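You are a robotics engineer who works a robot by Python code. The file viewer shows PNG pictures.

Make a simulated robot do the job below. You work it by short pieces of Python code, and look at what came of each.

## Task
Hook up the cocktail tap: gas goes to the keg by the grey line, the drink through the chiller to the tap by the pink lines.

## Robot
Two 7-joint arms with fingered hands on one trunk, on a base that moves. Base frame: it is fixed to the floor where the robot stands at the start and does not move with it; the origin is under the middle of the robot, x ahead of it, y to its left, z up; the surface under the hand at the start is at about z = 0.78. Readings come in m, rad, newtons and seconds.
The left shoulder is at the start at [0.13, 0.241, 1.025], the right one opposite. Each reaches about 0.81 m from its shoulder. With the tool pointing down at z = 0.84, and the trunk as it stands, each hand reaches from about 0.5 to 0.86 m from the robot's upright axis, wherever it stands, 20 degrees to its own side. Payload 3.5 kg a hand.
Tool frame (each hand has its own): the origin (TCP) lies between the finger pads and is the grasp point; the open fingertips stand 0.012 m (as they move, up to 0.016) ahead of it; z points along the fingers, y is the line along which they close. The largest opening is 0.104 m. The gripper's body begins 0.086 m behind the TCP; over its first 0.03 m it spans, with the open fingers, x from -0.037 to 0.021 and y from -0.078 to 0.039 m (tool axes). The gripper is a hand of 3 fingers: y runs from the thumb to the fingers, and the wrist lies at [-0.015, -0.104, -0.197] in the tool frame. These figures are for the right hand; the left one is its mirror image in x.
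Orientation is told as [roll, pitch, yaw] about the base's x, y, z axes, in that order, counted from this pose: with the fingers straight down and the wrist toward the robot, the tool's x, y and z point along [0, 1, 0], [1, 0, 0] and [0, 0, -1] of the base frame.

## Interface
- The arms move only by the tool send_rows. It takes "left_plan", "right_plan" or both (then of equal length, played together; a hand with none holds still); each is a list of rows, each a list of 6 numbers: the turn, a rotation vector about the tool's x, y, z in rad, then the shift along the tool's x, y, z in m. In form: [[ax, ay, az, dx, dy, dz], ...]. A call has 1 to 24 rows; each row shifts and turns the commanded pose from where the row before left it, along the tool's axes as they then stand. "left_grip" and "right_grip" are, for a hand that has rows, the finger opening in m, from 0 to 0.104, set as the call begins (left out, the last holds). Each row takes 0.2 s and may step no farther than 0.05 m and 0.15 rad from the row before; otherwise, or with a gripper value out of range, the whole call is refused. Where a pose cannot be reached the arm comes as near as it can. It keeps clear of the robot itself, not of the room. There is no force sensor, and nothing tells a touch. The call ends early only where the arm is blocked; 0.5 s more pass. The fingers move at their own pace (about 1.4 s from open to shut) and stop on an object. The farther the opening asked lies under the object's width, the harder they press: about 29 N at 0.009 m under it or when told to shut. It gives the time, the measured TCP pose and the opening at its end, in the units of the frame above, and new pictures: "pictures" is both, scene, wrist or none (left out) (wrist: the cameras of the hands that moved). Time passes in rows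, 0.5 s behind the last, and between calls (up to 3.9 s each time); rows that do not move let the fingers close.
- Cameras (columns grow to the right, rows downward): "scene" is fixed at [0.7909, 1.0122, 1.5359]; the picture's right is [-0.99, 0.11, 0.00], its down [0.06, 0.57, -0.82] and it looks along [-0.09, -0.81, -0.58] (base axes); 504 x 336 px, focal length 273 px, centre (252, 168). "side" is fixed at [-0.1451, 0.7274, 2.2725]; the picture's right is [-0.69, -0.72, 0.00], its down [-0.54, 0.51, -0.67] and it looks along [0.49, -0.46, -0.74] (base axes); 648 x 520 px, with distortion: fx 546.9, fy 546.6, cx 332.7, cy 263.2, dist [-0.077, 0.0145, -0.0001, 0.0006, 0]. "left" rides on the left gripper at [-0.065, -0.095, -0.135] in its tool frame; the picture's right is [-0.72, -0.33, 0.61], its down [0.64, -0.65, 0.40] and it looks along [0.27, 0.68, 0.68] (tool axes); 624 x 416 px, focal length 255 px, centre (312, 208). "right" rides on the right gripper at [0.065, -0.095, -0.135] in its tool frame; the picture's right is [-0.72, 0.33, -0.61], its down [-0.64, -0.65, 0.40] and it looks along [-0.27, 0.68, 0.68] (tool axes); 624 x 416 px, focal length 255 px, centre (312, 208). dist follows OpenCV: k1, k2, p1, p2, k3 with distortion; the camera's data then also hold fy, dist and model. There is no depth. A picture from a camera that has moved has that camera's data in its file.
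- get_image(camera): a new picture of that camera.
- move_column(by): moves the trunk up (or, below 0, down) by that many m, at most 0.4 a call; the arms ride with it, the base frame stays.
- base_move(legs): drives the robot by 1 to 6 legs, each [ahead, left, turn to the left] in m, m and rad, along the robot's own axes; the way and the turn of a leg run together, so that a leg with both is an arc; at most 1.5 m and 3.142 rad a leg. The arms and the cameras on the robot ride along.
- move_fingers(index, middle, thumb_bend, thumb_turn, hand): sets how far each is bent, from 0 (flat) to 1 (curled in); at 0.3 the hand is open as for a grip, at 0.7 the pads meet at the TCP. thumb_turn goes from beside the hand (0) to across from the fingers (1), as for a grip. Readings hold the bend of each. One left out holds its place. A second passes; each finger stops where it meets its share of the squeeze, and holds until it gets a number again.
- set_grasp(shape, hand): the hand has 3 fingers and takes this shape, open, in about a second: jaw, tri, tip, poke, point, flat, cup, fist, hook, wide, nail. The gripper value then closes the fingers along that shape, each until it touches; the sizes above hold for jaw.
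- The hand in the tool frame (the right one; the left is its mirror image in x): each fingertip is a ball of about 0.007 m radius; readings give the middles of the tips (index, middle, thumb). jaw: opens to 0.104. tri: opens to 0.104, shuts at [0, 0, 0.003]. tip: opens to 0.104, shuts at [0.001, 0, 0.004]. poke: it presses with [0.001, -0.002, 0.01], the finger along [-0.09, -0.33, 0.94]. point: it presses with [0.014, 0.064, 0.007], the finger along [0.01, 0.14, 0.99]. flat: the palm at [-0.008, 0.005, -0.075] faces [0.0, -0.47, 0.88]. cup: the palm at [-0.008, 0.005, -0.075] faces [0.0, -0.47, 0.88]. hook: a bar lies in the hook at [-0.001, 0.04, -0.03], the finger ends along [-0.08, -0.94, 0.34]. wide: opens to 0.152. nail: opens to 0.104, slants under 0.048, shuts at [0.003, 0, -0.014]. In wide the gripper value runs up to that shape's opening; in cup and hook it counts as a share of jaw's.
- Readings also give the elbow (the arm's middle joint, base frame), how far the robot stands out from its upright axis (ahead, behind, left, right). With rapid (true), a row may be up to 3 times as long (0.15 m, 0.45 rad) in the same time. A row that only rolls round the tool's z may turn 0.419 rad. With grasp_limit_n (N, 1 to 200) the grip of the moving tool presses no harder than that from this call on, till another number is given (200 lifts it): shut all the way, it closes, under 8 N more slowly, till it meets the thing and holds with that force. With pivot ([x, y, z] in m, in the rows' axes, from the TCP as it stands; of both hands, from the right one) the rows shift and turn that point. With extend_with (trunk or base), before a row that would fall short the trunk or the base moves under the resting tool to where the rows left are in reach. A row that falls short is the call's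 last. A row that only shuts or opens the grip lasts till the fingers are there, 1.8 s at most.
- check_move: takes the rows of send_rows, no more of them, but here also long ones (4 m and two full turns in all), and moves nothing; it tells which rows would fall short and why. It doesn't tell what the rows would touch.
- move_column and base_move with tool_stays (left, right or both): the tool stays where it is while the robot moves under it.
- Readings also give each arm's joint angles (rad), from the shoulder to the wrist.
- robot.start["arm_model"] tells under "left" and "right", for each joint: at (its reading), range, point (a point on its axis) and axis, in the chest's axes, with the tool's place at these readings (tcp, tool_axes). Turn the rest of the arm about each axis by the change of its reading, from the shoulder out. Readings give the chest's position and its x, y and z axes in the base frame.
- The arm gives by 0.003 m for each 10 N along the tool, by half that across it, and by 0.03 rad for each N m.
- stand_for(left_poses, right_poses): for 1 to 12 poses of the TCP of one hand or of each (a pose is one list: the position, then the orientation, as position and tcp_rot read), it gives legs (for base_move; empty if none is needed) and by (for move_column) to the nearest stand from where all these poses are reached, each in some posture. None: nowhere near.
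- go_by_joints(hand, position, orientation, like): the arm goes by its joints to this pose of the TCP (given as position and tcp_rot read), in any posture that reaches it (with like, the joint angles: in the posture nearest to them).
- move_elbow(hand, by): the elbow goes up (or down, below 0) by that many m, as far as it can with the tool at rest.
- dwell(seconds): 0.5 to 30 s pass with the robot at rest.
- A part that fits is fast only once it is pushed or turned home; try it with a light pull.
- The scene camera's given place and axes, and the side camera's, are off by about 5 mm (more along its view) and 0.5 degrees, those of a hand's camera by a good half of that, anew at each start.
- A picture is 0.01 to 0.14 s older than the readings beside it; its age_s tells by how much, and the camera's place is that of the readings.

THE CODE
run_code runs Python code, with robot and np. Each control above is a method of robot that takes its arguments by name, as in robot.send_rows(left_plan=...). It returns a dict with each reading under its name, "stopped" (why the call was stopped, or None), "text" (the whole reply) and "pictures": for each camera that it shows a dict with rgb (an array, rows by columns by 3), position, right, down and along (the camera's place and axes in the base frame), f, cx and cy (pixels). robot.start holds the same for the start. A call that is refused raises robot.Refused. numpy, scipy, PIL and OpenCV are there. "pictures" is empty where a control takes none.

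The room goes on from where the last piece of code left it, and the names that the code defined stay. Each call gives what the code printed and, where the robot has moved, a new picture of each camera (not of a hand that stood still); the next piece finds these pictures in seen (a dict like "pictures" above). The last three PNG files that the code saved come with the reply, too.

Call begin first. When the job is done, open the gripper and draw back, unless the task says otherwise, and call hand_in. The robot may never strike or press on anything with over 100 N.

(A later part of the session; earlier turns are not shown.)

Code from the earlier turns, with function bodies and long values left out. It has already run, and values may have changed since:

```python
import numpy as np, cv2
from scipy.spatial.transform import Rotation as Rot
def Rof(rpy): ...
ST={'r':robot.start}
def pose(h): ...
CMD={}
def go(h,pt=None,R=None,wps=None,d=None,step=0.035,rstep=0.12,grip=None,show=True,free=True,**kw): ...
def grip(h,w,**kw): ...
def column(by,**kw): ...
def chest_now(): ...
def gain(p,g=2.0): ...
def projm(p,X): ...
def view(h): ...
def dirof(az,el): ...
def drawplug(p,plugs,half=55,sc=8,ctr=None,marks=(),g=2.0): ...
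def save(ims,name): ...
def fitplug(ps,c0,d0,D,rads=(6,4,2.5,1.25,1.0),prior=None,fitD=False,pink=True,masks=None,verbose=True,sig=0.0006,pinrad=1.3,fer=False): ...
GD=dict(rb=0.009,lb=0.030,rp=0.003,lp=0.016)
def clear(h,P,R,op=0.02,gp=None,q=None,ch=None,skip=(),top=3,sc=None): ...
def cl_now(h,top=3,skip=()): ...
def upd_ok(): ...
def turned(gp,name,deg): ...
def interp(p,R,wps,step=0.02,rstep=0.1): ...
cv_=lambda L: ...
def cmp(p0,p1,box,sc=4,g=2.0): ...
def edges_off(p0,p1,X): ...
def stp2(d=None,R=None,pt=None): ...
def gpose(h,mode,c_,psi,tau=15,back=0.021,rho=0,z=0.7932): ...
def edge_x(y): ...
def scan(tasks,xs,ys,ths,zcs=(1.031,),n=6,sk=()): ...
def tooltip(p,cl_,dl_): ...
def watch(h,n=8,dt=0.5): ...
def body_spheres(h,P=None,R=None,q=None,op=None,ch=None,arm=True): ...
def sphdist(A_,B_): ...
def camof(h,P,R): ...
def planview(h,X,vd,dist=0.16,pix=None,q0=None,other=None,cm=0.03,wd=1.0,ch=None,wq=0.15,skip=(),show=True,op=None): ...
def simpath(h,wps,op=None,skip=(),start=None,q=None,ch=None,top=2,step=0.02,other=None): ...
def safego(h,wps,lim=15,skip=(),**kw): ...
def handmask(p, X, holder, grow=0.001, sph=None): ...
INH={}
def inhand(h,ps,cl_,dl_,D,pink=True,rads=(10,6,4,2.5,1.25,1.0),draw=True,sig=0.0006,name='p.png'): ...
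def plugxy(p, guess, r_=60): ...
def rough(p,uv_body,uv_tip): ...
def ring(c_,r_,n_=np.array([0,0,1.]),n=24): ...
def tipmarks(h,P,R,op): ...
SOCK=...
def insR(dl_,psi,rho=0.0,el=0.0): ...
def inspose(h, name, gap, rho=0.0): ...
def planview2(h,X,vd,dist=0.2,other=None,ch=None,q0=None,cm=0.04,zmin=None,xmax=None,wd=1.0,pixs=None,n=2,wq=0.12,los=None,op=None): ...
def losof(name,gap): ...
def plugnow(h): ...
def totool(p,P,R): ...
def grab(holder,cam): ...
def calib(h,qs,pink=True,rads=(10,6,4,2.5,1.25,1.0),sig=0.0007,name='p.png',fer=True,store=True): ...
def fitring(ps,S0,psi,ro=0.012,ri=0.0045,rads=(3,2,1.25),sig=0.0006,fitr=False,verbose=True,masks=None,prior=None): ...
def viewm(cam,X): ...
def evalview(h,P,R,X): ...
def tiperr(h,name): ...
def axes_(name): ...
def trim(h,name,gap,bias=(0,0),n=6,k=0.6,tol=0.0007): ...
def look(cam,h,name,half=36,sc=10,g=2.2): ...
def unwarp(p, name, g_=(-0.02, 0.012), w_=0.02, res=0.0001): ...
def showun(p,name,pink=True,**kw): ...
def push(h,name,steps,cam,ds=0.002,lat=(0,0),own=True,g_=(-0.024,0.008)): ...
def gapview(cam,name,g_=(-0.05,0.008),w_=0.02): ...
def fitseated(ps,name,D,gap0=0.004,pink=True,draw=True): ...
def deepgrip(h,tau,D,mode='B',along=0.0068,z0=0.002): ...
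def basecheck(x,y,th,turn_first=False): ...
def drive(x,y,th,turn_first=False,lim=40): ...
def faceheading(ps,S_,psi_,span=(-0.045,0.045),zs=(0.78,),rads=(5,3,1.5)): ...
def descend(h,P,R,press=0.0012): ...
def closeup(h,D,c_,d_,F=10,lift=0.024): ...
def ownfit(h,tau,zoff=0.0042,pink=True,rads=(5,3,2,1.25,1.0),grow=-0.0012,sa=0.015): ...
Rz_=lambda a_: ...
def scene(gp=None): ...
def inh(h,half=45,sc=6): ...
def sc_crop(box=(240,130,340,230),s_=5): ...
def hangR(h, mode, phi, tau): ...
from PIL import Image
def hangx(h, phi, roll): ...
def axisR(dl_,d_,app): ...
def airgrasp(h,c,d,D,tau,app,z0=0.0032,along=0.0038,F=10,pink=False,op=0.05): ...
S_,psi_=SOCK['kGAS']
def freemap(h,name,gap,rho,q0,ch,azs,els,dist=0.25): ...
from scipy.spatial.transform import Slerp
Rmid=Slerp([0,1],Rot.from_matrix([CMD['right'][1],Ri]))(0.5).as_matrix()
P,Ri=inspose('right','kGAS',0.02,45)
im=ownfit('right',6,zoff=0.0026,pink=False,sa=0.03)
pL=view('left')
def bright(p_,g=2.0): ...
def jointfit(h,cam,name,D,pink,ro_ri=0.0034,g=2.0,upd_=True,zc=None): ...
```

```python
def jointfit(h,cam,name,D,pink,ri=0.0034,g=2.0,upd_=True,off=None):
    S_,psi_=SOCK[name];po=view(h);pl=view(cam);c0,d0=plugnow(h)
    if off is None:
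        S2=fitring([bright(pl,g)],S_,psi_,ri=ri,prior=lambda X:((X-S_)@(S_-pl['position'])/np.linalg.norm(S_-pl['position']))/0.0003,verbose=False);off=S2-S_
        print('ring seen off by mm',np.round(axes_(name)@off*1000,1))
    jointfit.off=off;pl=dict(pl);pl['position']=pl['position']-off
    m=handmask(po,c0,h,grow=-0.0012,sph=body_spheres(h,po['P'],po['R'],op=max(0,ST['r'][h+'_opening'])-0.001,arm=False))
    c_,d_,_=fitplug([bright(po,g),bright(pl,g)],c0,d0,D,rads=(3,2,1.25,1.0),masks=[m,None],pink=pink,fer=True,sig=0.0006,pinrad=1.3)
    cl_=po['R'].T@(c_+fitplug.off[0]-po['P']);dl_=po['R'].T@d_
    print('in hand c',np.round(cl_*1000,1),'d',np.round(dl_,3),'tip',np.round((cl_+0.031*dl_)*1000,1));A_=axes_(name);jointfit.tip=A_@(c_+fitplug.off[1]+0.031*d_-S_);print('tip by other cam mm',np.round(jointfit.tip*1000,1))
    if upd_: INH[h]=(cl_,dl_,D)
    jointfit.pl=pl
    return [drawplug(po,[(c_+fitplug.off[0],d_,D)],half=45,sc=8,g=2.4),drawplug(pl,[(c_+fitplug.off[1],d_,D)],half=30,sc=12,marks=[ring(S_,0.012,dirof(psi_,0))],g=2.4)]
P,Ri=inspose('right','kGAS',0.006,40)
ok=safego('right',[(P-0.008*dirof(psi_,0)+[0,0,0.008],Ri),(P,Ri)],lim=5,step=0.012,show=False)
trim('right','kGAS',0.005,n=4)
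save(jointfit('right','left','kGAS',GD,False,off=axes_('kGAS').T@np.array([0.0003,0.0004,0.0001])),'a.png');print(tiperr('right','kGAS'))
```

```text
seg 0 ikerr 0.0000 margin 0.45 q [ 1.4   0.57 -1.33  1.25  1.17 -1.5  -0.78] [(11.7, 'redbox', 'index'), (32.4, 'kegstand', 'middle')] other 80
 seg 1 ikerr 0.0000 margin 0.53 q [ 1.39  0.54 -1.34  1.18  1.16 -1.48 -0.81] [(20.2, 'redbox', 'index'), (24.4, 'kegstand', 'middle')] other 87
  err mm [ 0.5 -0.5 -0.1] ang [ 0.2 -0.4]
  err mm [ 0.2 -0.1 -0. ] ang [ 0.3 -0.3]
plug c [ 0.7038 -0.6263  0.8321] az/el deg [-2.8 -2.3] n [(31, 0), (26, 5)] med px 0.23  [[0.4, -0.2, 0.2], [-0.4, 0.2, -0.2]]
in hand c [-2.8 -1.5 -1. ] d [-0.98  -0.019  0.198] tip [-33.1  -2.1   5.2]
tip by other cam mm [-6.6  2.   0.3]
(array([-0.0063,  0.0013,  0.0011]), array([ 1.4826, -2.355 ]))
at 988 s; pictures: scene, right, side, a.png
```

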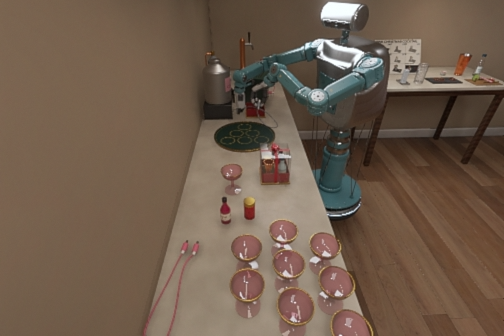

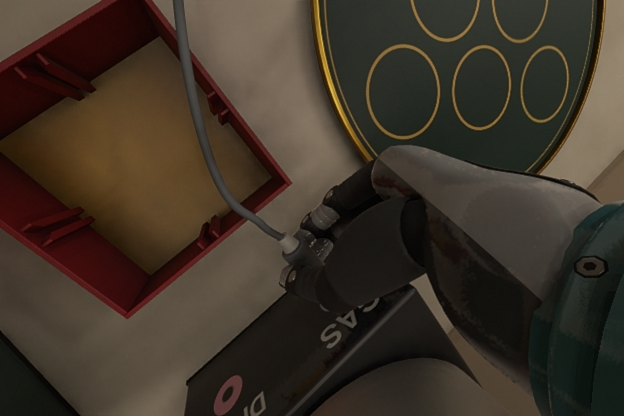

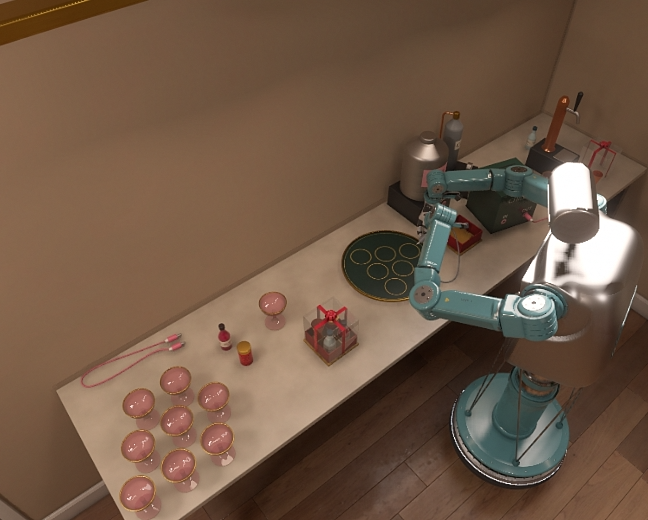

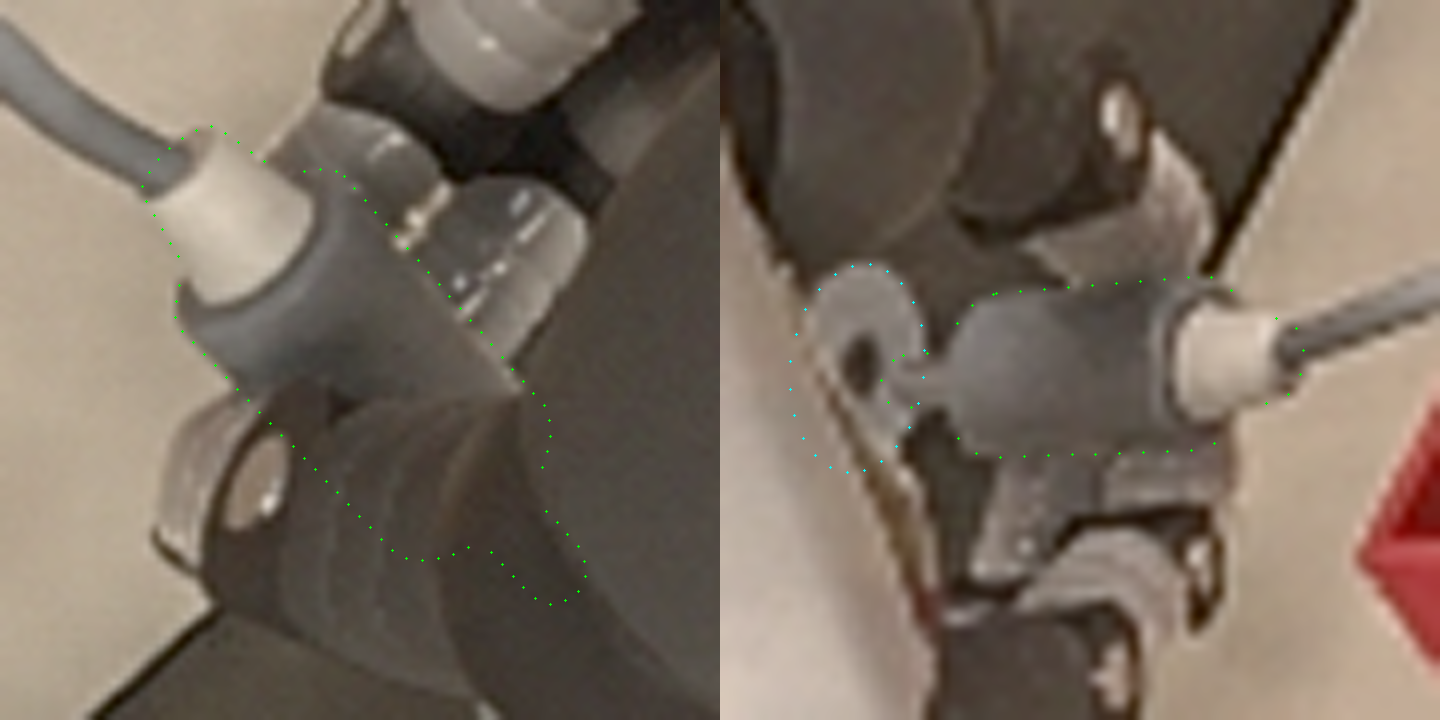

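```python
def jointfit2(h,cam,name,D,pink,off,cp,sp=0.0008,g=2.0,upd_=True,pics=None):
    S_,psi_=SOCK[name];po,pl=pics or (view(h),view(cam));jointfit2.pics=(po,pl);c0,d0=po['P']+po['R']@INH[h][0],po['R']@INH[h][1]
    pl=dict(pl);pl['position']=pl['position']-off
    m=handmask(po,c0,h,grow=-0.0012,sph=body_spheres(h,po['P'],po['R'],op=max(0,ST['r'][h+'_opening'])-0.001,arm=False))
    pr=lambda c_,d_:(po['R'].T@(c_-po['P'])-cp)/np.array([0.001,sp,sp])
    c_,d_,_=fitplug([bright(po,g),bright(pl,g)],c0,d0,D,rads=(3,2,1.25,1.0),masks=[m,None],pink=pink,fer=True,sig=0.0005,pinrad=2.1,prior=pr)
    cl_=po['R'].T@(c_-po['P']);dl_=po['R'].T@d_;A_=axes_(name)
    print('in hand c',np.round(cl_*1000,1),'d',np.round(dl_,3),'tip',np.round((cl_+0.031*dl_)*1000,1),'| tip mm',[np.round(A_@(c_+o_+0.031*d_-S_)*1000,1) for o_ in fitplug.off])
    if upd_: INH[h]=(cl_,dl_,D)
    ax=S_-np.linspace(0,0.07,36)[:,None]*dirof(psi_,0)
    return [drawplug(po,[(c_+fitplug.off[0],d_,D)],half=45,sc=8,g=2.4,marks=[ax]),drawplug(pl,[(c_+fitplug.off[1],d_,D)],half=30,sc=12,marks=[ring(S_,0.012,dirof(psi_,0)),ax],g=2.4)]
offk=axes_('kGAS').T@np.array([0.0003,0.0004,0.0001])
INH['right']=(np.array([-0.0039,-0.0007,0.0014]),np.array([-0.981,-0.04,0.185]),GD)
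save(jointfit2('right','left','kGAS',GD,False,offk,np.array([-0.0038,-0.0005,0.0022])),'a.png');print(tiperr('right','kGAS'),ST['r']['right_fingertips'])
```

```text
plug c [ 0.7049 -0.627   0.8302] az/el deg [-2.6 -1.9] n [(31, 0), (26, 5)] med px 0.27  [[0.0, 0.4, 0.2], [-0.2, -0.1, 0.2]]
in hand c [-3.2 -0.6  1. ] d [-0.981 -0.021  0.192] tip [-33.7  -1.2   6.9] | tip mm [array([-5. ,  1.7, -0.9]), array([-5.2,  1.1, -0.9])]
(array([-0.0055,  0.0009, -0.0007]), array([ 1.6485, -1.9872])) [[0.0064, 0.011, 0.0046], [-0.0107, 0.0127, 0.0035], [0.0011, -0.0148, 0.0024]]
at 988 s; pictures: a.png
```

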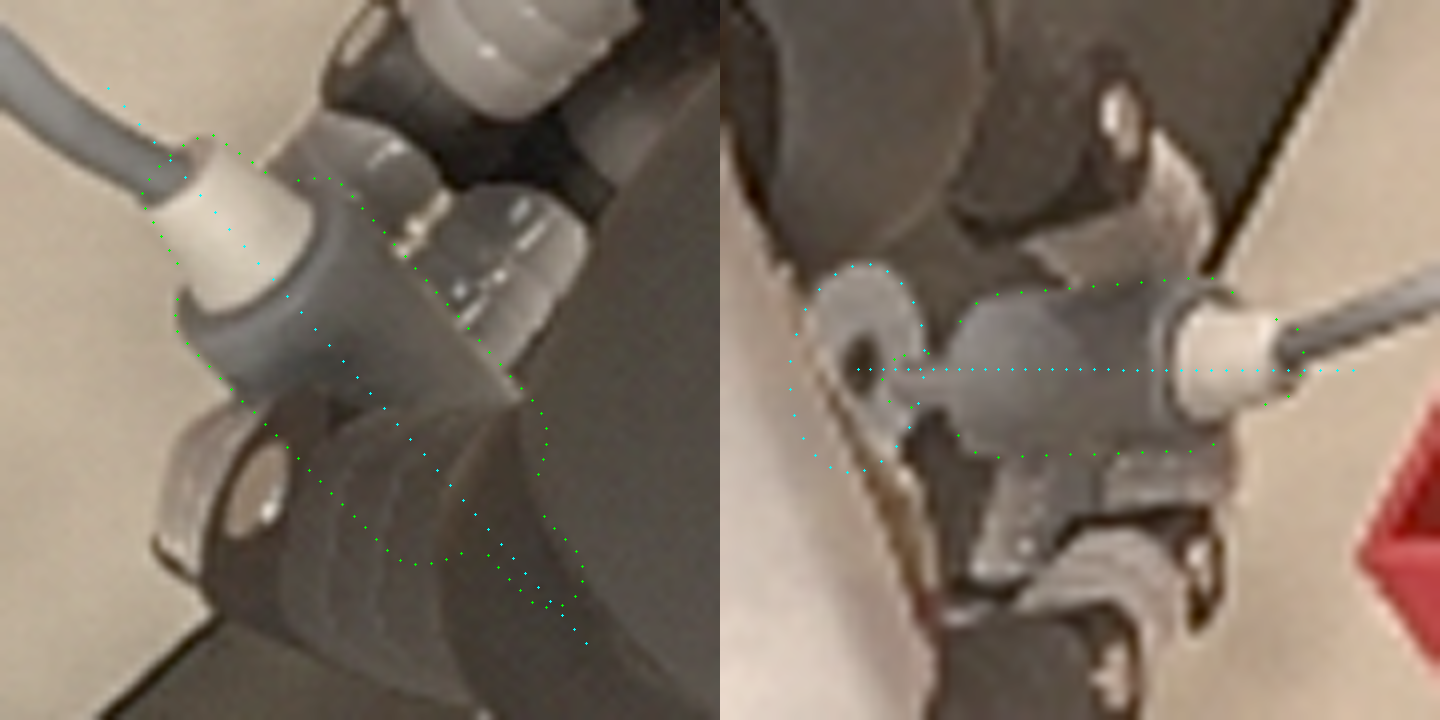

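```python
P,Ri=inspose('right','kGAS',0.004,42)
go('right',P+(CMD['right'][0]-pose('right')[0]),Ri,show=False,free=False)
trim('right','kGAS',0.003,bias=(-0.0003,0.0001),n=4)
save(jointfit2('right','left','kGAS',GD,False,offk,np.array([-0.0035,-0.0005,0.002])),'a.png');print(tiperr('right','kGAS'),ST['r']['right_fingertips']);cl_now('right')
```

```text
err mm [-2.1  2.   0.2] ang [ 0.1 -0. ]
  err mm [ 0.3 -0.4 -0.6] ang [ 0.1 -0. ]
  err mm [ 0.2 -0.3 -0.5] ang [ 0.1 -0. ]
plug c [ 0.7072 -0.629   0.8294] az/el deg [-5.4 -1. ] n [(36, 0), (27, 6)] med px 0.23  [[0.2, 0.4, -0.2], [-0.2, -0.4, 0.2]]
in hand c [-3.4 -0.5  1.8] d [-0.976 -0.026  0.218] tip [-33.6  -1.3   8.5] | tip mm [array([-2.4, -1.5, -1.6]), array([-2.8, -2.4, -1.1])]
(array([-0.0026, -0.0017, -0.0016]), array([-1.1176, -0.9924])) [[0.0064, 0.011, 0.0046], [-0.0107, 0.0127, 0.0035], [0.0004, -0.0155, 0.0024]]
   clear [(20.0, 'kegstand', 'middle'), (24.5, 'redbox', 'index'), (29.7, 'table', 'index')]
at 989 s; pictures: scene, right, side, a.png
```

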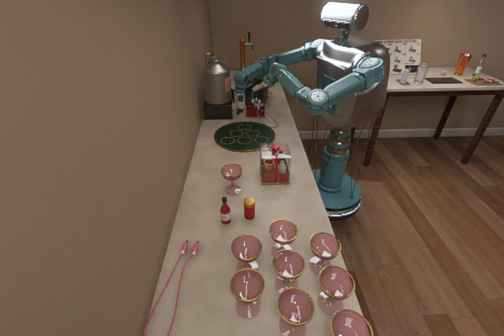

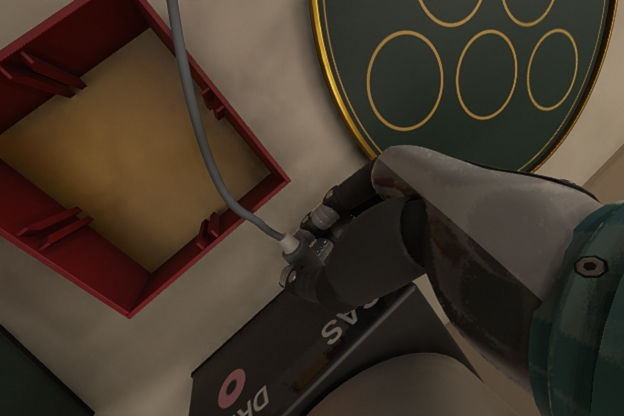

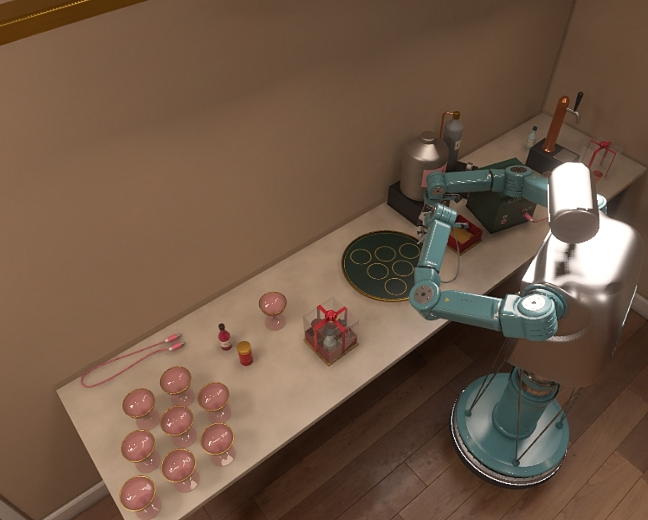

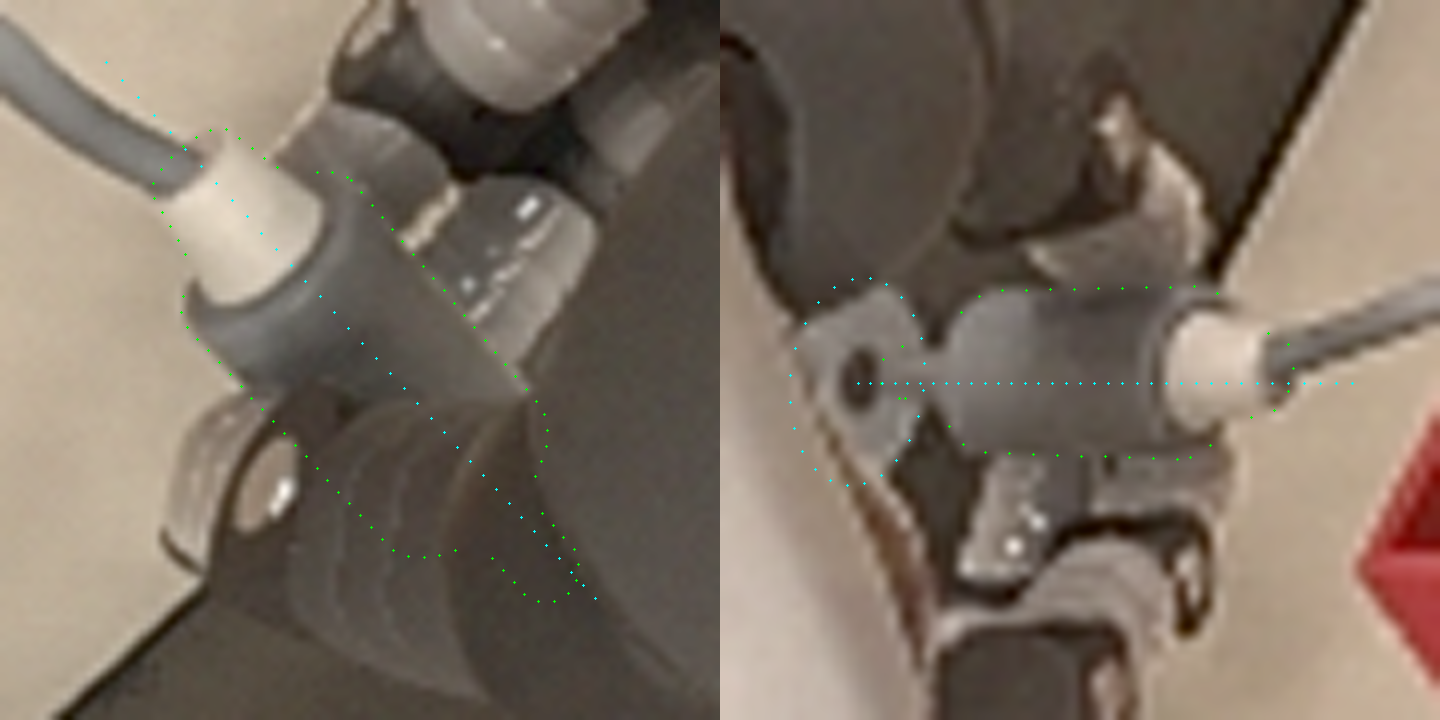

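```python
A_=axes_('kGAS');go('right',d=np.array([0,0.0013,0.0007])@A_,show=False,free=False)
INH['right']=(np.array([-0.0035,-0.0006,0.0016]),np.array([-0.978,-0.025,0.2]),GD)
def push2(h,name,steps,cam,ds=0.002,lat=(0,0),half=26):
    A_=axes_(name);S_,psi_=SOCK[name];a=[];b=[];ax=S_-np.linspace(0,0.07,15)[:,None]*dirof(psi_,0)
    for i in range(steps):
        go(h,d=np.r_[ds,lat]@A_,show=False,free=False)
        e_,an=tiperr(h,name);cp,cR=CMD[h];pm,Rm=pose(h)
        print('tip mm',np.round(e_*1000,1),'ang',np.round(an,1),'cmd-meas',np.round(A_@(cp-pm)*1000,1),'open',ST['r'][h+'_opening'],np.round(np.array(ST['r'][h+'_fingertips'])[:,0]*1000,1))
        po=view(h);a.append(drawplug(po,[(*tooltip(po,*INH[h][:2]),INH[h][2])],half=39,sc=4,g=2.4))
        b.append(drawplug(view(cam),[(*plugnow(h),INH[h][2])],half=26,sc=6,ctr=S_-0.025*dirof(psi_,0),marks=[ax],g=2.4))
    Image.fromarray(np.vstack([np.hstack(a),np.hstack(b)])).save('a.png')
push2('right','kGAS',4,'left')
```

```text
tip mm [-1.9 -0.9  0.8] ang [-0.4 -0.3] cmd-meas [ 0.3  1.1 -0.5] open 0.0139 [  6.4 -10.7   0.4]
tip mm [ 1.3 -1.6  0.7] ang [-0.3 -0.3] cmd-meas [-1.   1.7 -0.4] open 0.0139 [  6.4 -10.7   0.4]
tip mm [ 2.8 -2.   0.2] ang [-0.4 -0.3] cmd-meas [-0.4  2.1  0.1] open 0.014 [  6.4 -10.7   0.4]
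tip mm [ 2.8 -1.3 -0.3] ang [-0.4 -0.3] cmd-meas [1.5 1.4 0.6] open 0.0137 [  6.4 -11.3   0.4]
at 994 s; pictures: scene, right, side, a.png
```

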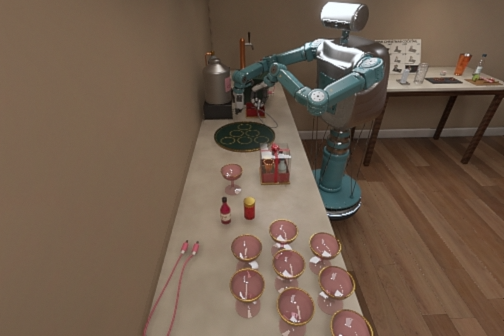

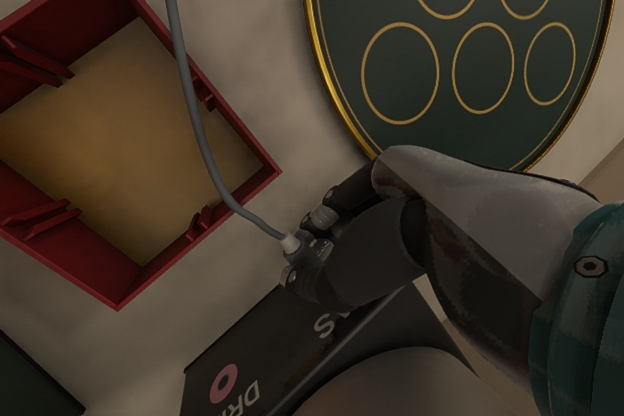

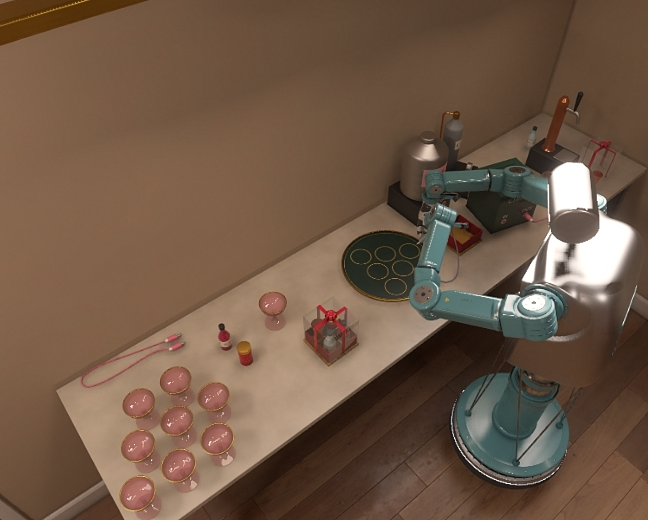

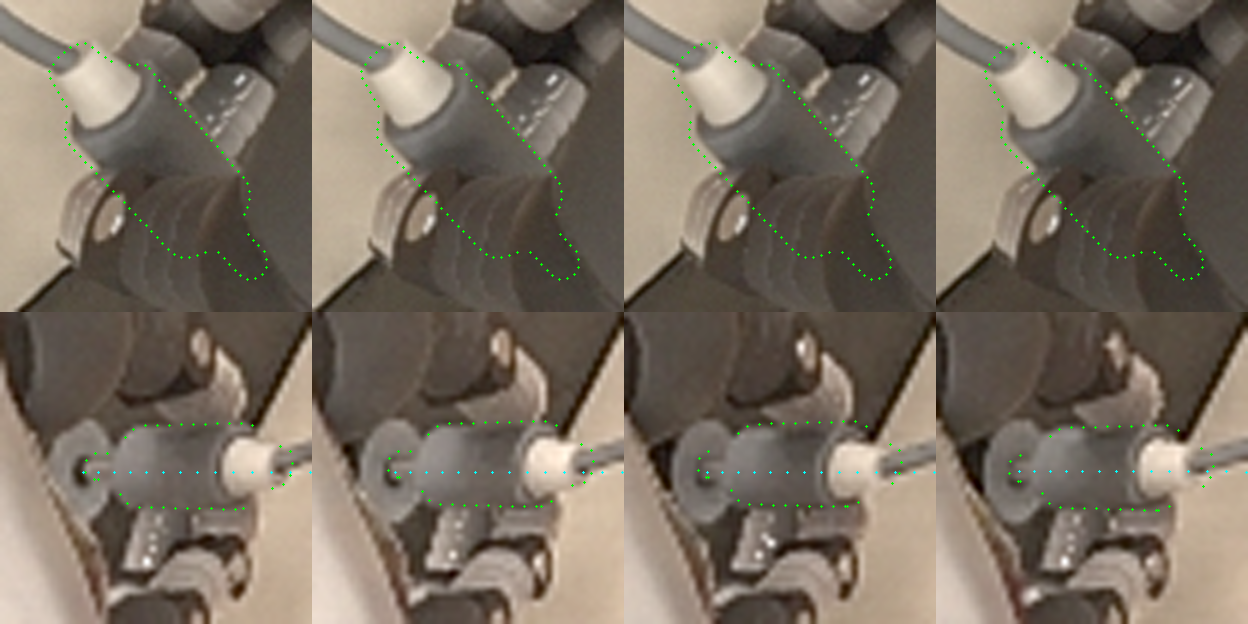

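```python
push2('right','kGAS',5,'left',lat=(0.0,0.0))
```

```text
tip mm [ 5.1 -1.7 -0.4] ang [-0.2 -0.3] cmd-meas [1.3 1.9 0.7] open 0.0136 [  6.4 -10.4   0.4]
tip mm [ 7.4 -1.3 -0.1] ang [-0.2 -0.4] cmd-meas [0.9 1.5 0.3] open 0.0136 [  6.4 -10.4   0.4]
tip mm [ 7.9 -1.4 -0.6] ang [-0.3 -0.5] cmd-meas [2.4 1.5 0.8] open 0.0136 [  6.4 -10.6   1.2]
tip mm [10.5 -0.4  0.1] ang [-0.4 -0.4] cmd-meas [1.9 0.5 0.1] open 0.0136 [  6.4 -10.6   1.2]
tip mm [12.6 -0.9 -0.3] ang [-0.4 -0.5] cmd-meas [1.7 1.  0.5] open 0.0136 [  6.4 -10.6   1.2]
at 997 s; pictures: scene, right, side, a.png
```

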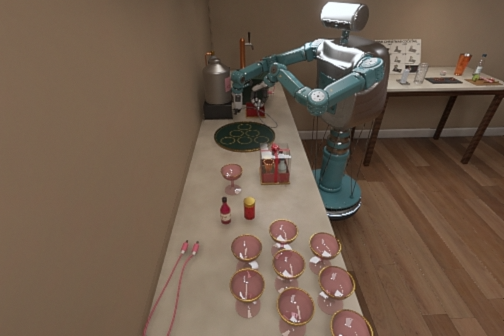

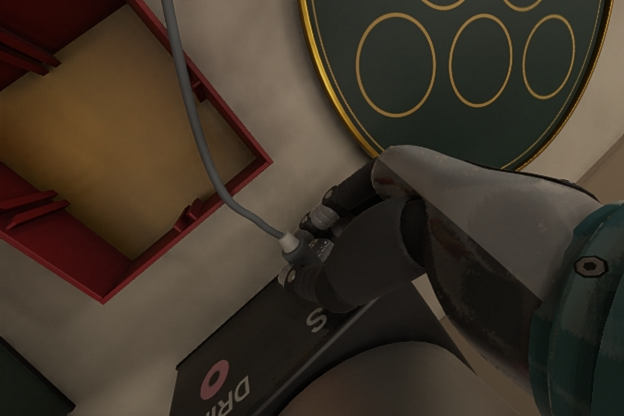

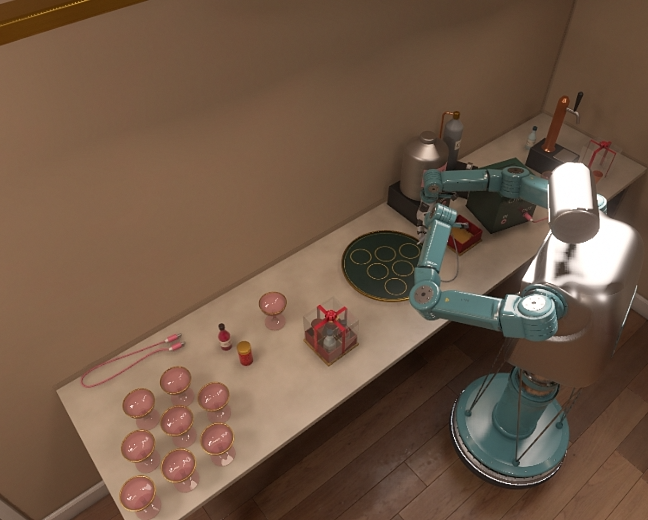

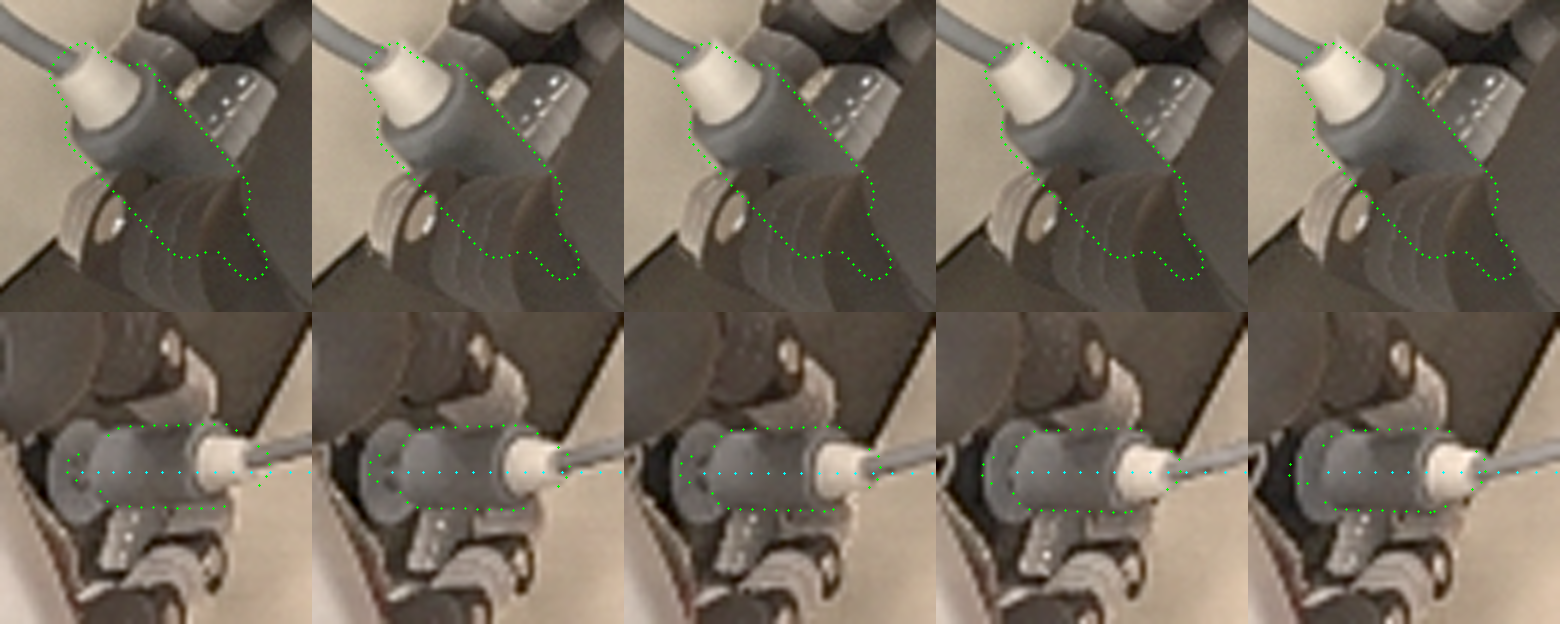

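```python
push2('right','kGAS',3,'left',ds=0.0016)
```

```text
tip mm [13.1 -0.8 -0.8] ang [-0.4 -0.5] cmd-meas [2.8 0.9 1. ] open 0.0136 [  6.4 -10.6   1.2]
tip mm [14.9 -0.1 -2.3] ang [-0.4 -0.5] cmd-meas [2.7 0.2 2.5] open 0.0135 [  6.4 -10.6   2.5]
tip mm [15.2 -0.1 -2.2] ang [-0.4 -0.5] cmd-meas [4.  0.3 2.4] open 0.0134 [  6.4 -10.2   2. ]
at 998 s; pictures: scene, right, side, a.png
```

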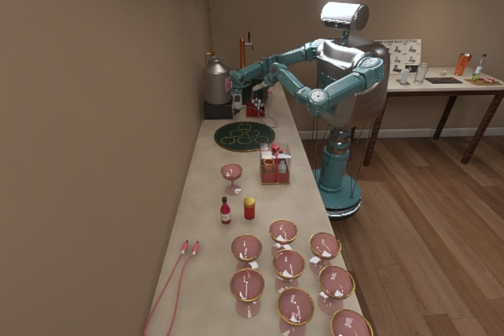

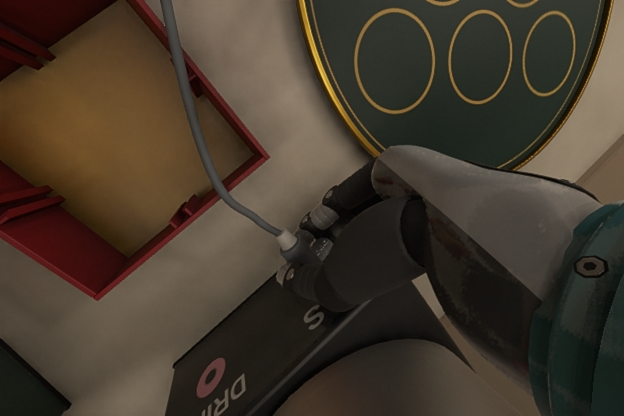

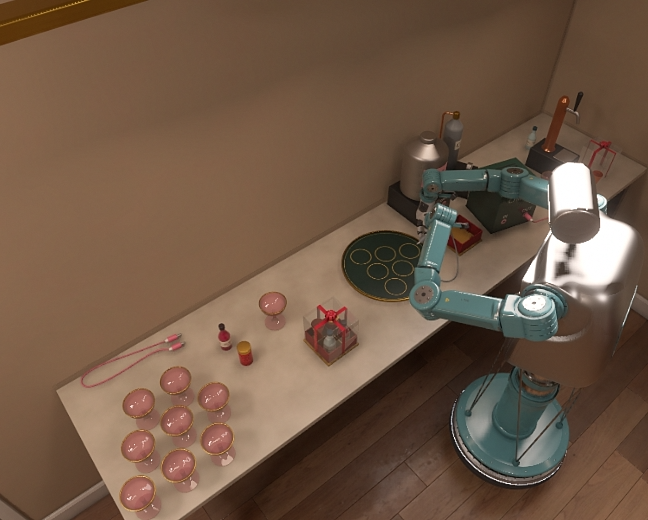

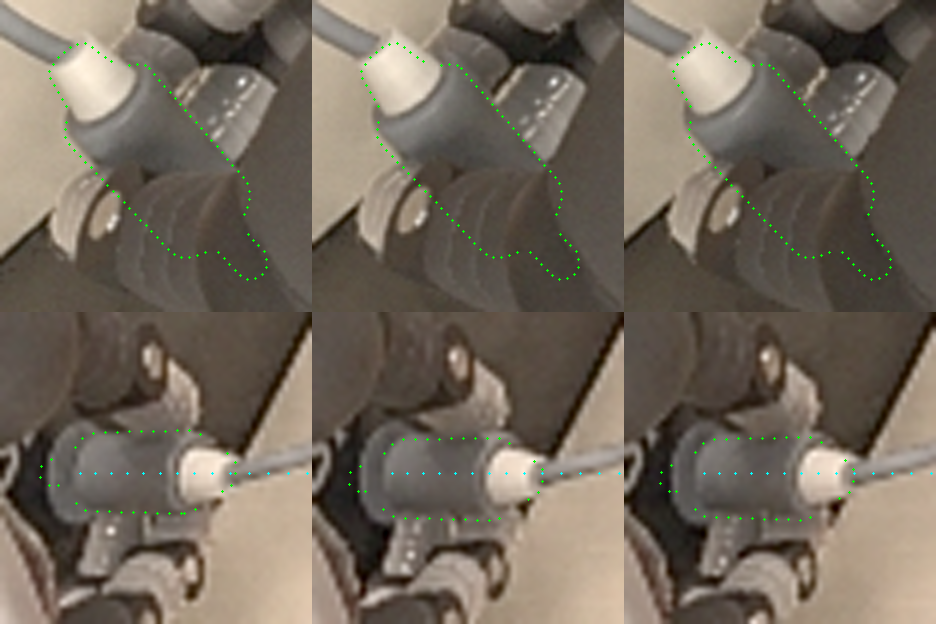

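```python
def depthof(p_,name,D,pink,g=2.0,dep0=0.0115,off=np.zeros(3),mask=None):
    S_,psi_=SOCK[name];e_=dirof(psi_,0);A_=axes_(name);c0=S_+(dep0-0.031)*e_;q_=bright(p_,g);q_['position']=q_['position']-off
    c_,d_,_=fitplug([q_],c0,e_,D,rads=(3,2,1.25,1.0),pink=pink,fer=True,pinrad=0,verbose=False,masks=[mask],prior=lambda c_,d_:np.r_[(A_[1:]@(c_-S_))/0.0004,(A_[1:]@d_)/0.02])
    return round(float(((c_-S_)@e_+0.031)*1000),1),drawplug(q_,[(c_,d_,D)],half=26,sc=6,g=1.2)
S_,psi_=SOCK['kGAS'];e_=dirof(psi_,0);out=[]
def dd(tag):
    v_,im=depthof(view('left'),'kGAS',GD,False,off=offk);print(tag,'depth',v_,'hand',np.round(tiperr('right','kGAS')[0]*1000,1),'cmd-meas',np.round(axes_('kGAS')@(CMD['right'][0]-pose('right')[0])*1000,1),ST['r']['right_opening']);out.append(im)
dd('pushed')
go('right',d=-0.006*e_,show=False,free=False);dd('eased')
grip('right',0.028);dd('open')
deepgrip('right',12,GD,'B',along=0.0055,z0=0.002)
P,R=inspose('right','kGAS',-0.0115,40)
ok=safego('right',[(P,R)],lim=2,step=0.005,show=False);trim('right','kGAS',-0.0115,n=3)
grip('right',0.0,grasp_limit_n=20);dd('regripped')
save(out,'a.png')
```

```text
pushed depth 11.3 hand [15.2 -0.1 -2.2] cmd-meas [4.  0.3 2.4] 0.0134
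eased depth 15.5 hand [13.9 -1.6 -1.1] cmd-meas [-0.7  1.8  1.4] 0.0142
right at [ 0.7193 -0.6282  0.8312] [-0.175, 0.738, 1.528] meas-cmd mm [-0.1 -1.   0.1] rot [-0.001 -0.001  0.005] open 0.0282 bend [0.59, 0.6, 0.59, 1.0] elb [0.4865, -0.744, 1.0768] q [1.407, 0.482, -1.332, 1.061, 1.119, -1.466, -0.85] t 999.7
  tips [[0.006, 0.0212, 0.0033], [-0.0107, 0.0211, 0.0044], [0.0001, -0.0209, 0.0031]]
open depth 11.6 hand [13.1 -0.8  0.5] cmd-meas [ 0.   1.  -0.1] 0.0282
 seg 0 ikerr 0.0001 margin 0.56 q [ 1.39  0.54 -1.32  1.16  1.12 -1.44 -0.8 ] [(7.9, 'kegstand', 'middle'), (27.3, 'table', 'index')] other 92
  err mm [ 0.9 -1.7 -0.3] ang [0.  0.2]
  err mm [-0.2 -1.1 -0. ] ang [0.1 0.1]
  err mm [-0.2  0.4 -0.7] ang [0.1 0.1]
right at [ 0.7158 -0.6269  0.8307] [-0.212, 0.706, 1.492] meas-cmd mm [ 0.3 -1.1 -1.2] rot [-0.006 -0.001 -0.002] open 0.0104 bend [0.67, 0.66, 0.65, 1.0] elb [0.4809, -0.7611, 1.072] q [1.389, 0.527, -1.319, 1.152, 1.107, -1.447, -0.794] t 1003.4
  tips [[0.0073, 0.0109, 0.0041], [-0.0106, 0.0139, 0.0039], [-0.0001, -0.0134, 0.0032]]
regripped depth 10.7 hand [11.7 -0.  -1. ] cmd-meas [-0.4  1.1  1.2] 0.0104
at 1003 s; pictures: scene, right, side, a.png
```

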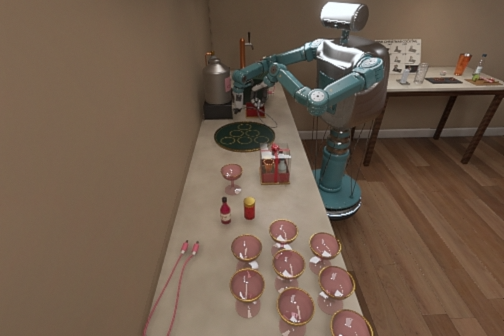

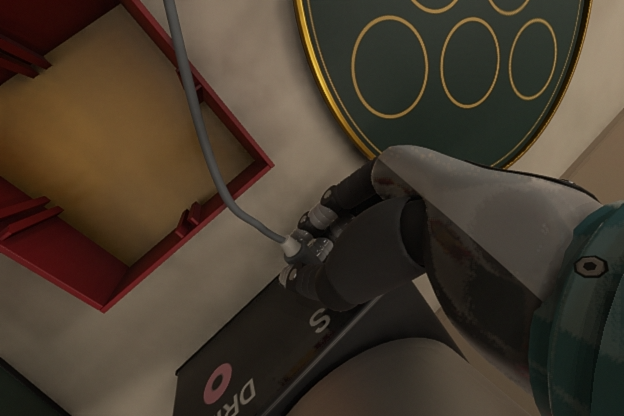

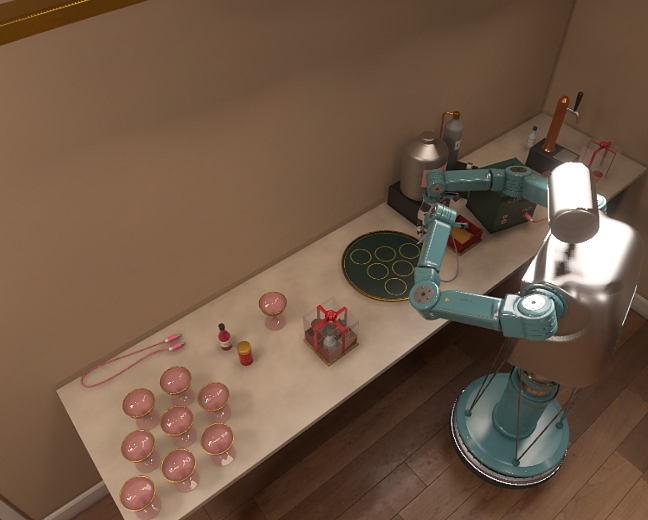

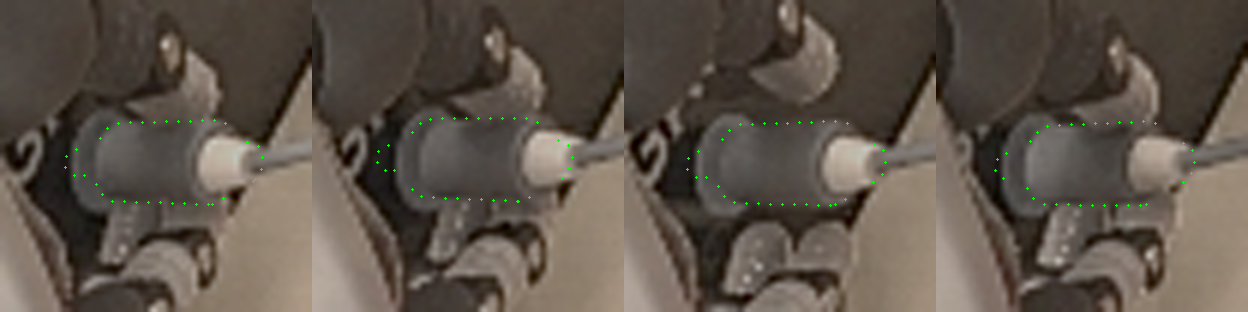

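```python
def fixedcrop(cam,name,half=26,sc=8,g=2.4,u=None):
    S_,psi_=SOCK[name];p_=view(cam);u=u if u is not None else projm(p_,S_-0.022*dirof(psi_,0))[0].astype(int);fixedcrop.u=u
    im=cv2.resize(gain(p_,g)[u[1]-half:u[1]+half,u[0]-half:u[0]+half],None,fx=sc,fy=sc,interpolation=cv2.INTER_CUBIC)
    for x_ in range(0,im.shape[1],32):
        for y_ in range(0,im.shape[0],32): cv2.circle(im,(x_,y_),1,(0,255,255),-1)
    return im
def seat_and_pull(h,name,cam,pushd=0.006,pulld=0.005):
    S_,psi_=SOCK[name];e_=dirof(psi_,0);A_=axes_(name);ims=[fixedcrop(cam,name)] if cam else [];u=fixedcrop.u if cam else None
    def st(tag):
        print(tag,'hand',np.round(tiperr(h,name)[0]*1000,1),'cmd-meas',np.round(A_@(CMD[h][0]-pose(h)[0])*1000,1),ST['r'][h+'_opening'],np.round(np.array(ST['r'][h+'_fingertips'])[:,0]*1000,1))
        if cam: ims.append(fixedcrop(cam,name,u=u))
    go(h,d=pushd*e_,step=0.002,show=False,free=False);st('push')
    go(h,d=-(pushd+pulld)*e_,step=0.002,show=False,free=False);st('pull')
    go(h,d=(pulld+0.003)*e_,step=0.002,show=False,free=False);go(h,d=-0.002*e_,show=False,free=False);grip(h,0.028);st('open')
    if cam: save(ims,'a.png')
seat_and_pull('right','kGAS','left')
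```

```text
push hand [13.2 -0.3 -2.8] cmd-meas [4.1 1.2 2.7] 0.0103 [  7.3 -10.5   1.8]
pull hand [10.6 -0.7 -0.2] cmd-meas [-4.3  1.7  0.6] 0.0103 [  7.5 -11.3  -1.6]
right at [ 0.7154 -0.624   0.8315] [-0.212, 0.706, 1.493] meas-cmd mm [-1.1  1.8 -0.4] rot [-0.006 -0.001 -0.001] open 0.0287 bend [0.59, 0.59, 0.58, 1.0] elb [0.4824, -0.7608, 1.0726] q [1.388, 0.524, -1.314, 1.152, 1.103, -1.45, -0.796] t 1009.0
  tips [[0.0056, 0.0208, 0.0047], [-0.0107, 0.0207, 0.0035], [-0.0006, -0.0217, 0.0033]]
open hand [11.1  2.9 -0.2] cmd-meas [ 1.2 -1.7  0.4] 0.0287 [  5.6 -10.7  -0.6]
at 1009 s; pictures: scene, right, side, a.png
```

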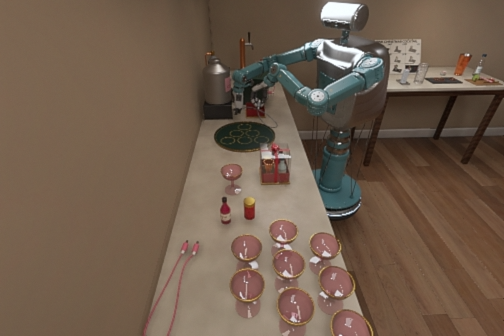

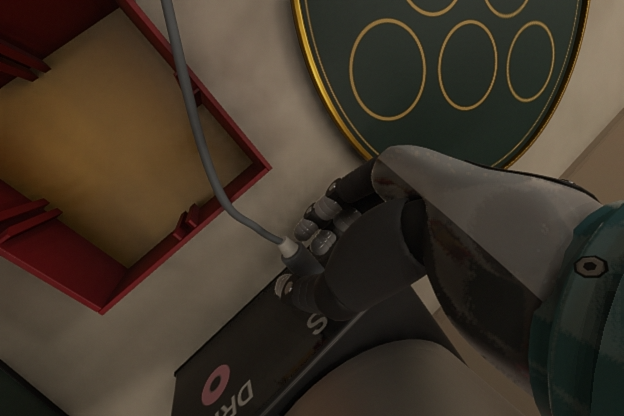

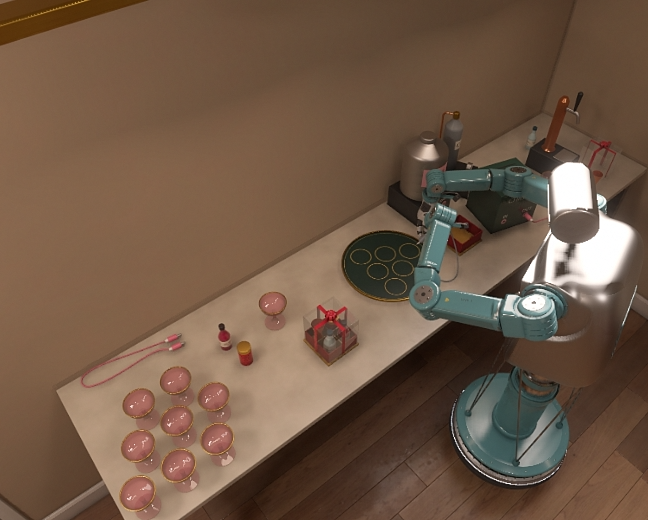

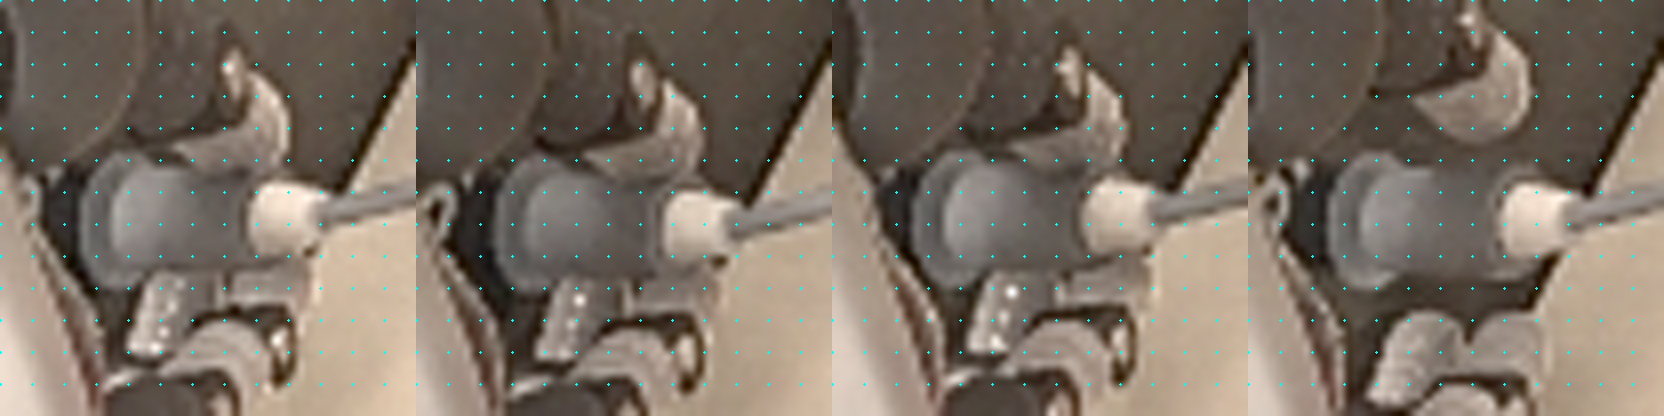

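```python
Pn,Rn=CMD['right']
ok=safego('right',[(Pn-0.035*Rn[:,2],Rn),(Pn-0.035*Rn[:,2]+[-0.03,-0.03,0.06],Rn),(np.array([0.62,-0.70,1.08]),Rn)],lim=3,step=0.02)
keep=INH['left']
print('      ',*['%22d'%r for r in(-70,-60,-50,-40,-30,-15,0)])
for tau in (-8,-4,0,4,8,12):
    deepgrip('left',tau,GD,'B',along=0.004,z0=0.0033);row=[]
    for rho in (-70,-60,-50,-40,-30,-15,0):
        w=[]
        for gap in(0.006,-0.012):
            P,R=inspose('left','GAS',gap,rho);w+=[x for x in clear('left',P,R,0.014,top=4) if not(x[2] in('middle','index') and x[1].startswith('gas'))]
        w=min(w);row.append('%22s'%('%.0f %s/%s'%w))
    print('tau %3d'%tau,*row)
INH['left']=keep
save([inh('left',half=60,sc=6)],'a.png')
```

```text
seg 0 ikerr 0.0000 margin 0.50 q [ 1.43  0.5  -1.31  1.19  1.12 -1.51 -0.75] [(10.6, 'kegstand', 'middle'), (38.9, 'keg', 'thumb'), (39.9, 'redbox', 'index')] other 78
 seg 1 ikerr 0.0000 margin 0.36 q [ 1.5   0.67 -1.28  1.46  1.2  -1.64 -0.67] [(21.2, 'kegstand', 'middle'), (36.0, 'redbox', 'index')] other 87
 seg 2 ikerr 0.0000 margin 0.06 q [ 1.8   0.9  -1.2   1.72  1.5  -1.94 -0.62] [(64.0, 'keg', 'middle'), (65.2, 'kegstand', 'middle'), (95.4, 'chiller', 'elbow')] other 96
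right at [ 0.6193 -0.7011  1.0793] [-0.211, 0.704, 1.495] meas-cmd mm [-0.7 -1.1 -0.7] rot [-0.004 -0.     0.   ] open 0.0287 bend [0.59, 0.59, 0.58, 1.0] elb [0.4432, -0.8673, 1.2016] q [1.925, 0.922, -1.372, 1.728, 1.566, -1.862, -0.616] t 1012.7
                          -70                    -60                    -50                    -40                    -30                    -15                      0
tau  -8        14 table/middle        22 table/middle       21 chiller/thumb         19 gauge/thumb          10 gauge/palm           2 gauge/palm     -12 chiller/flange
tau  -4        14 table/middle       23 chiller/thumb       21 chiller/thumb       20 chiller/thumb          15 gauge/palm       8 chiller/flange     -16 chiller/flange
tau   0        15 table/middle          22 rack/index       21 chiller/thumb       20 chiller/thumb       17 chiller/thumb       2 chiller/flange     -21 chiller/flange
tau   4           10 rack/palm      18 chiller/camera      15 chiller/camera       19 chiller/thumb       16 chiller/thumb      -4 chiller/flange       -23 chiller/heel
tau   8            7 rack/palm       8 chiller/camera      11 chiller/camera      15 chiller/camera        12 chiller/heel        -9 chiller/heel       -29 chiller/heel
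tau  12            4 rack/palm      -0 chiller/camera       7 chiller/camera      10 chiller/camera       5 chiller/flange       -15 chiller/heel       -35 chiller/heel
at 1013 s; pictures: scene, right, side, a.png
```

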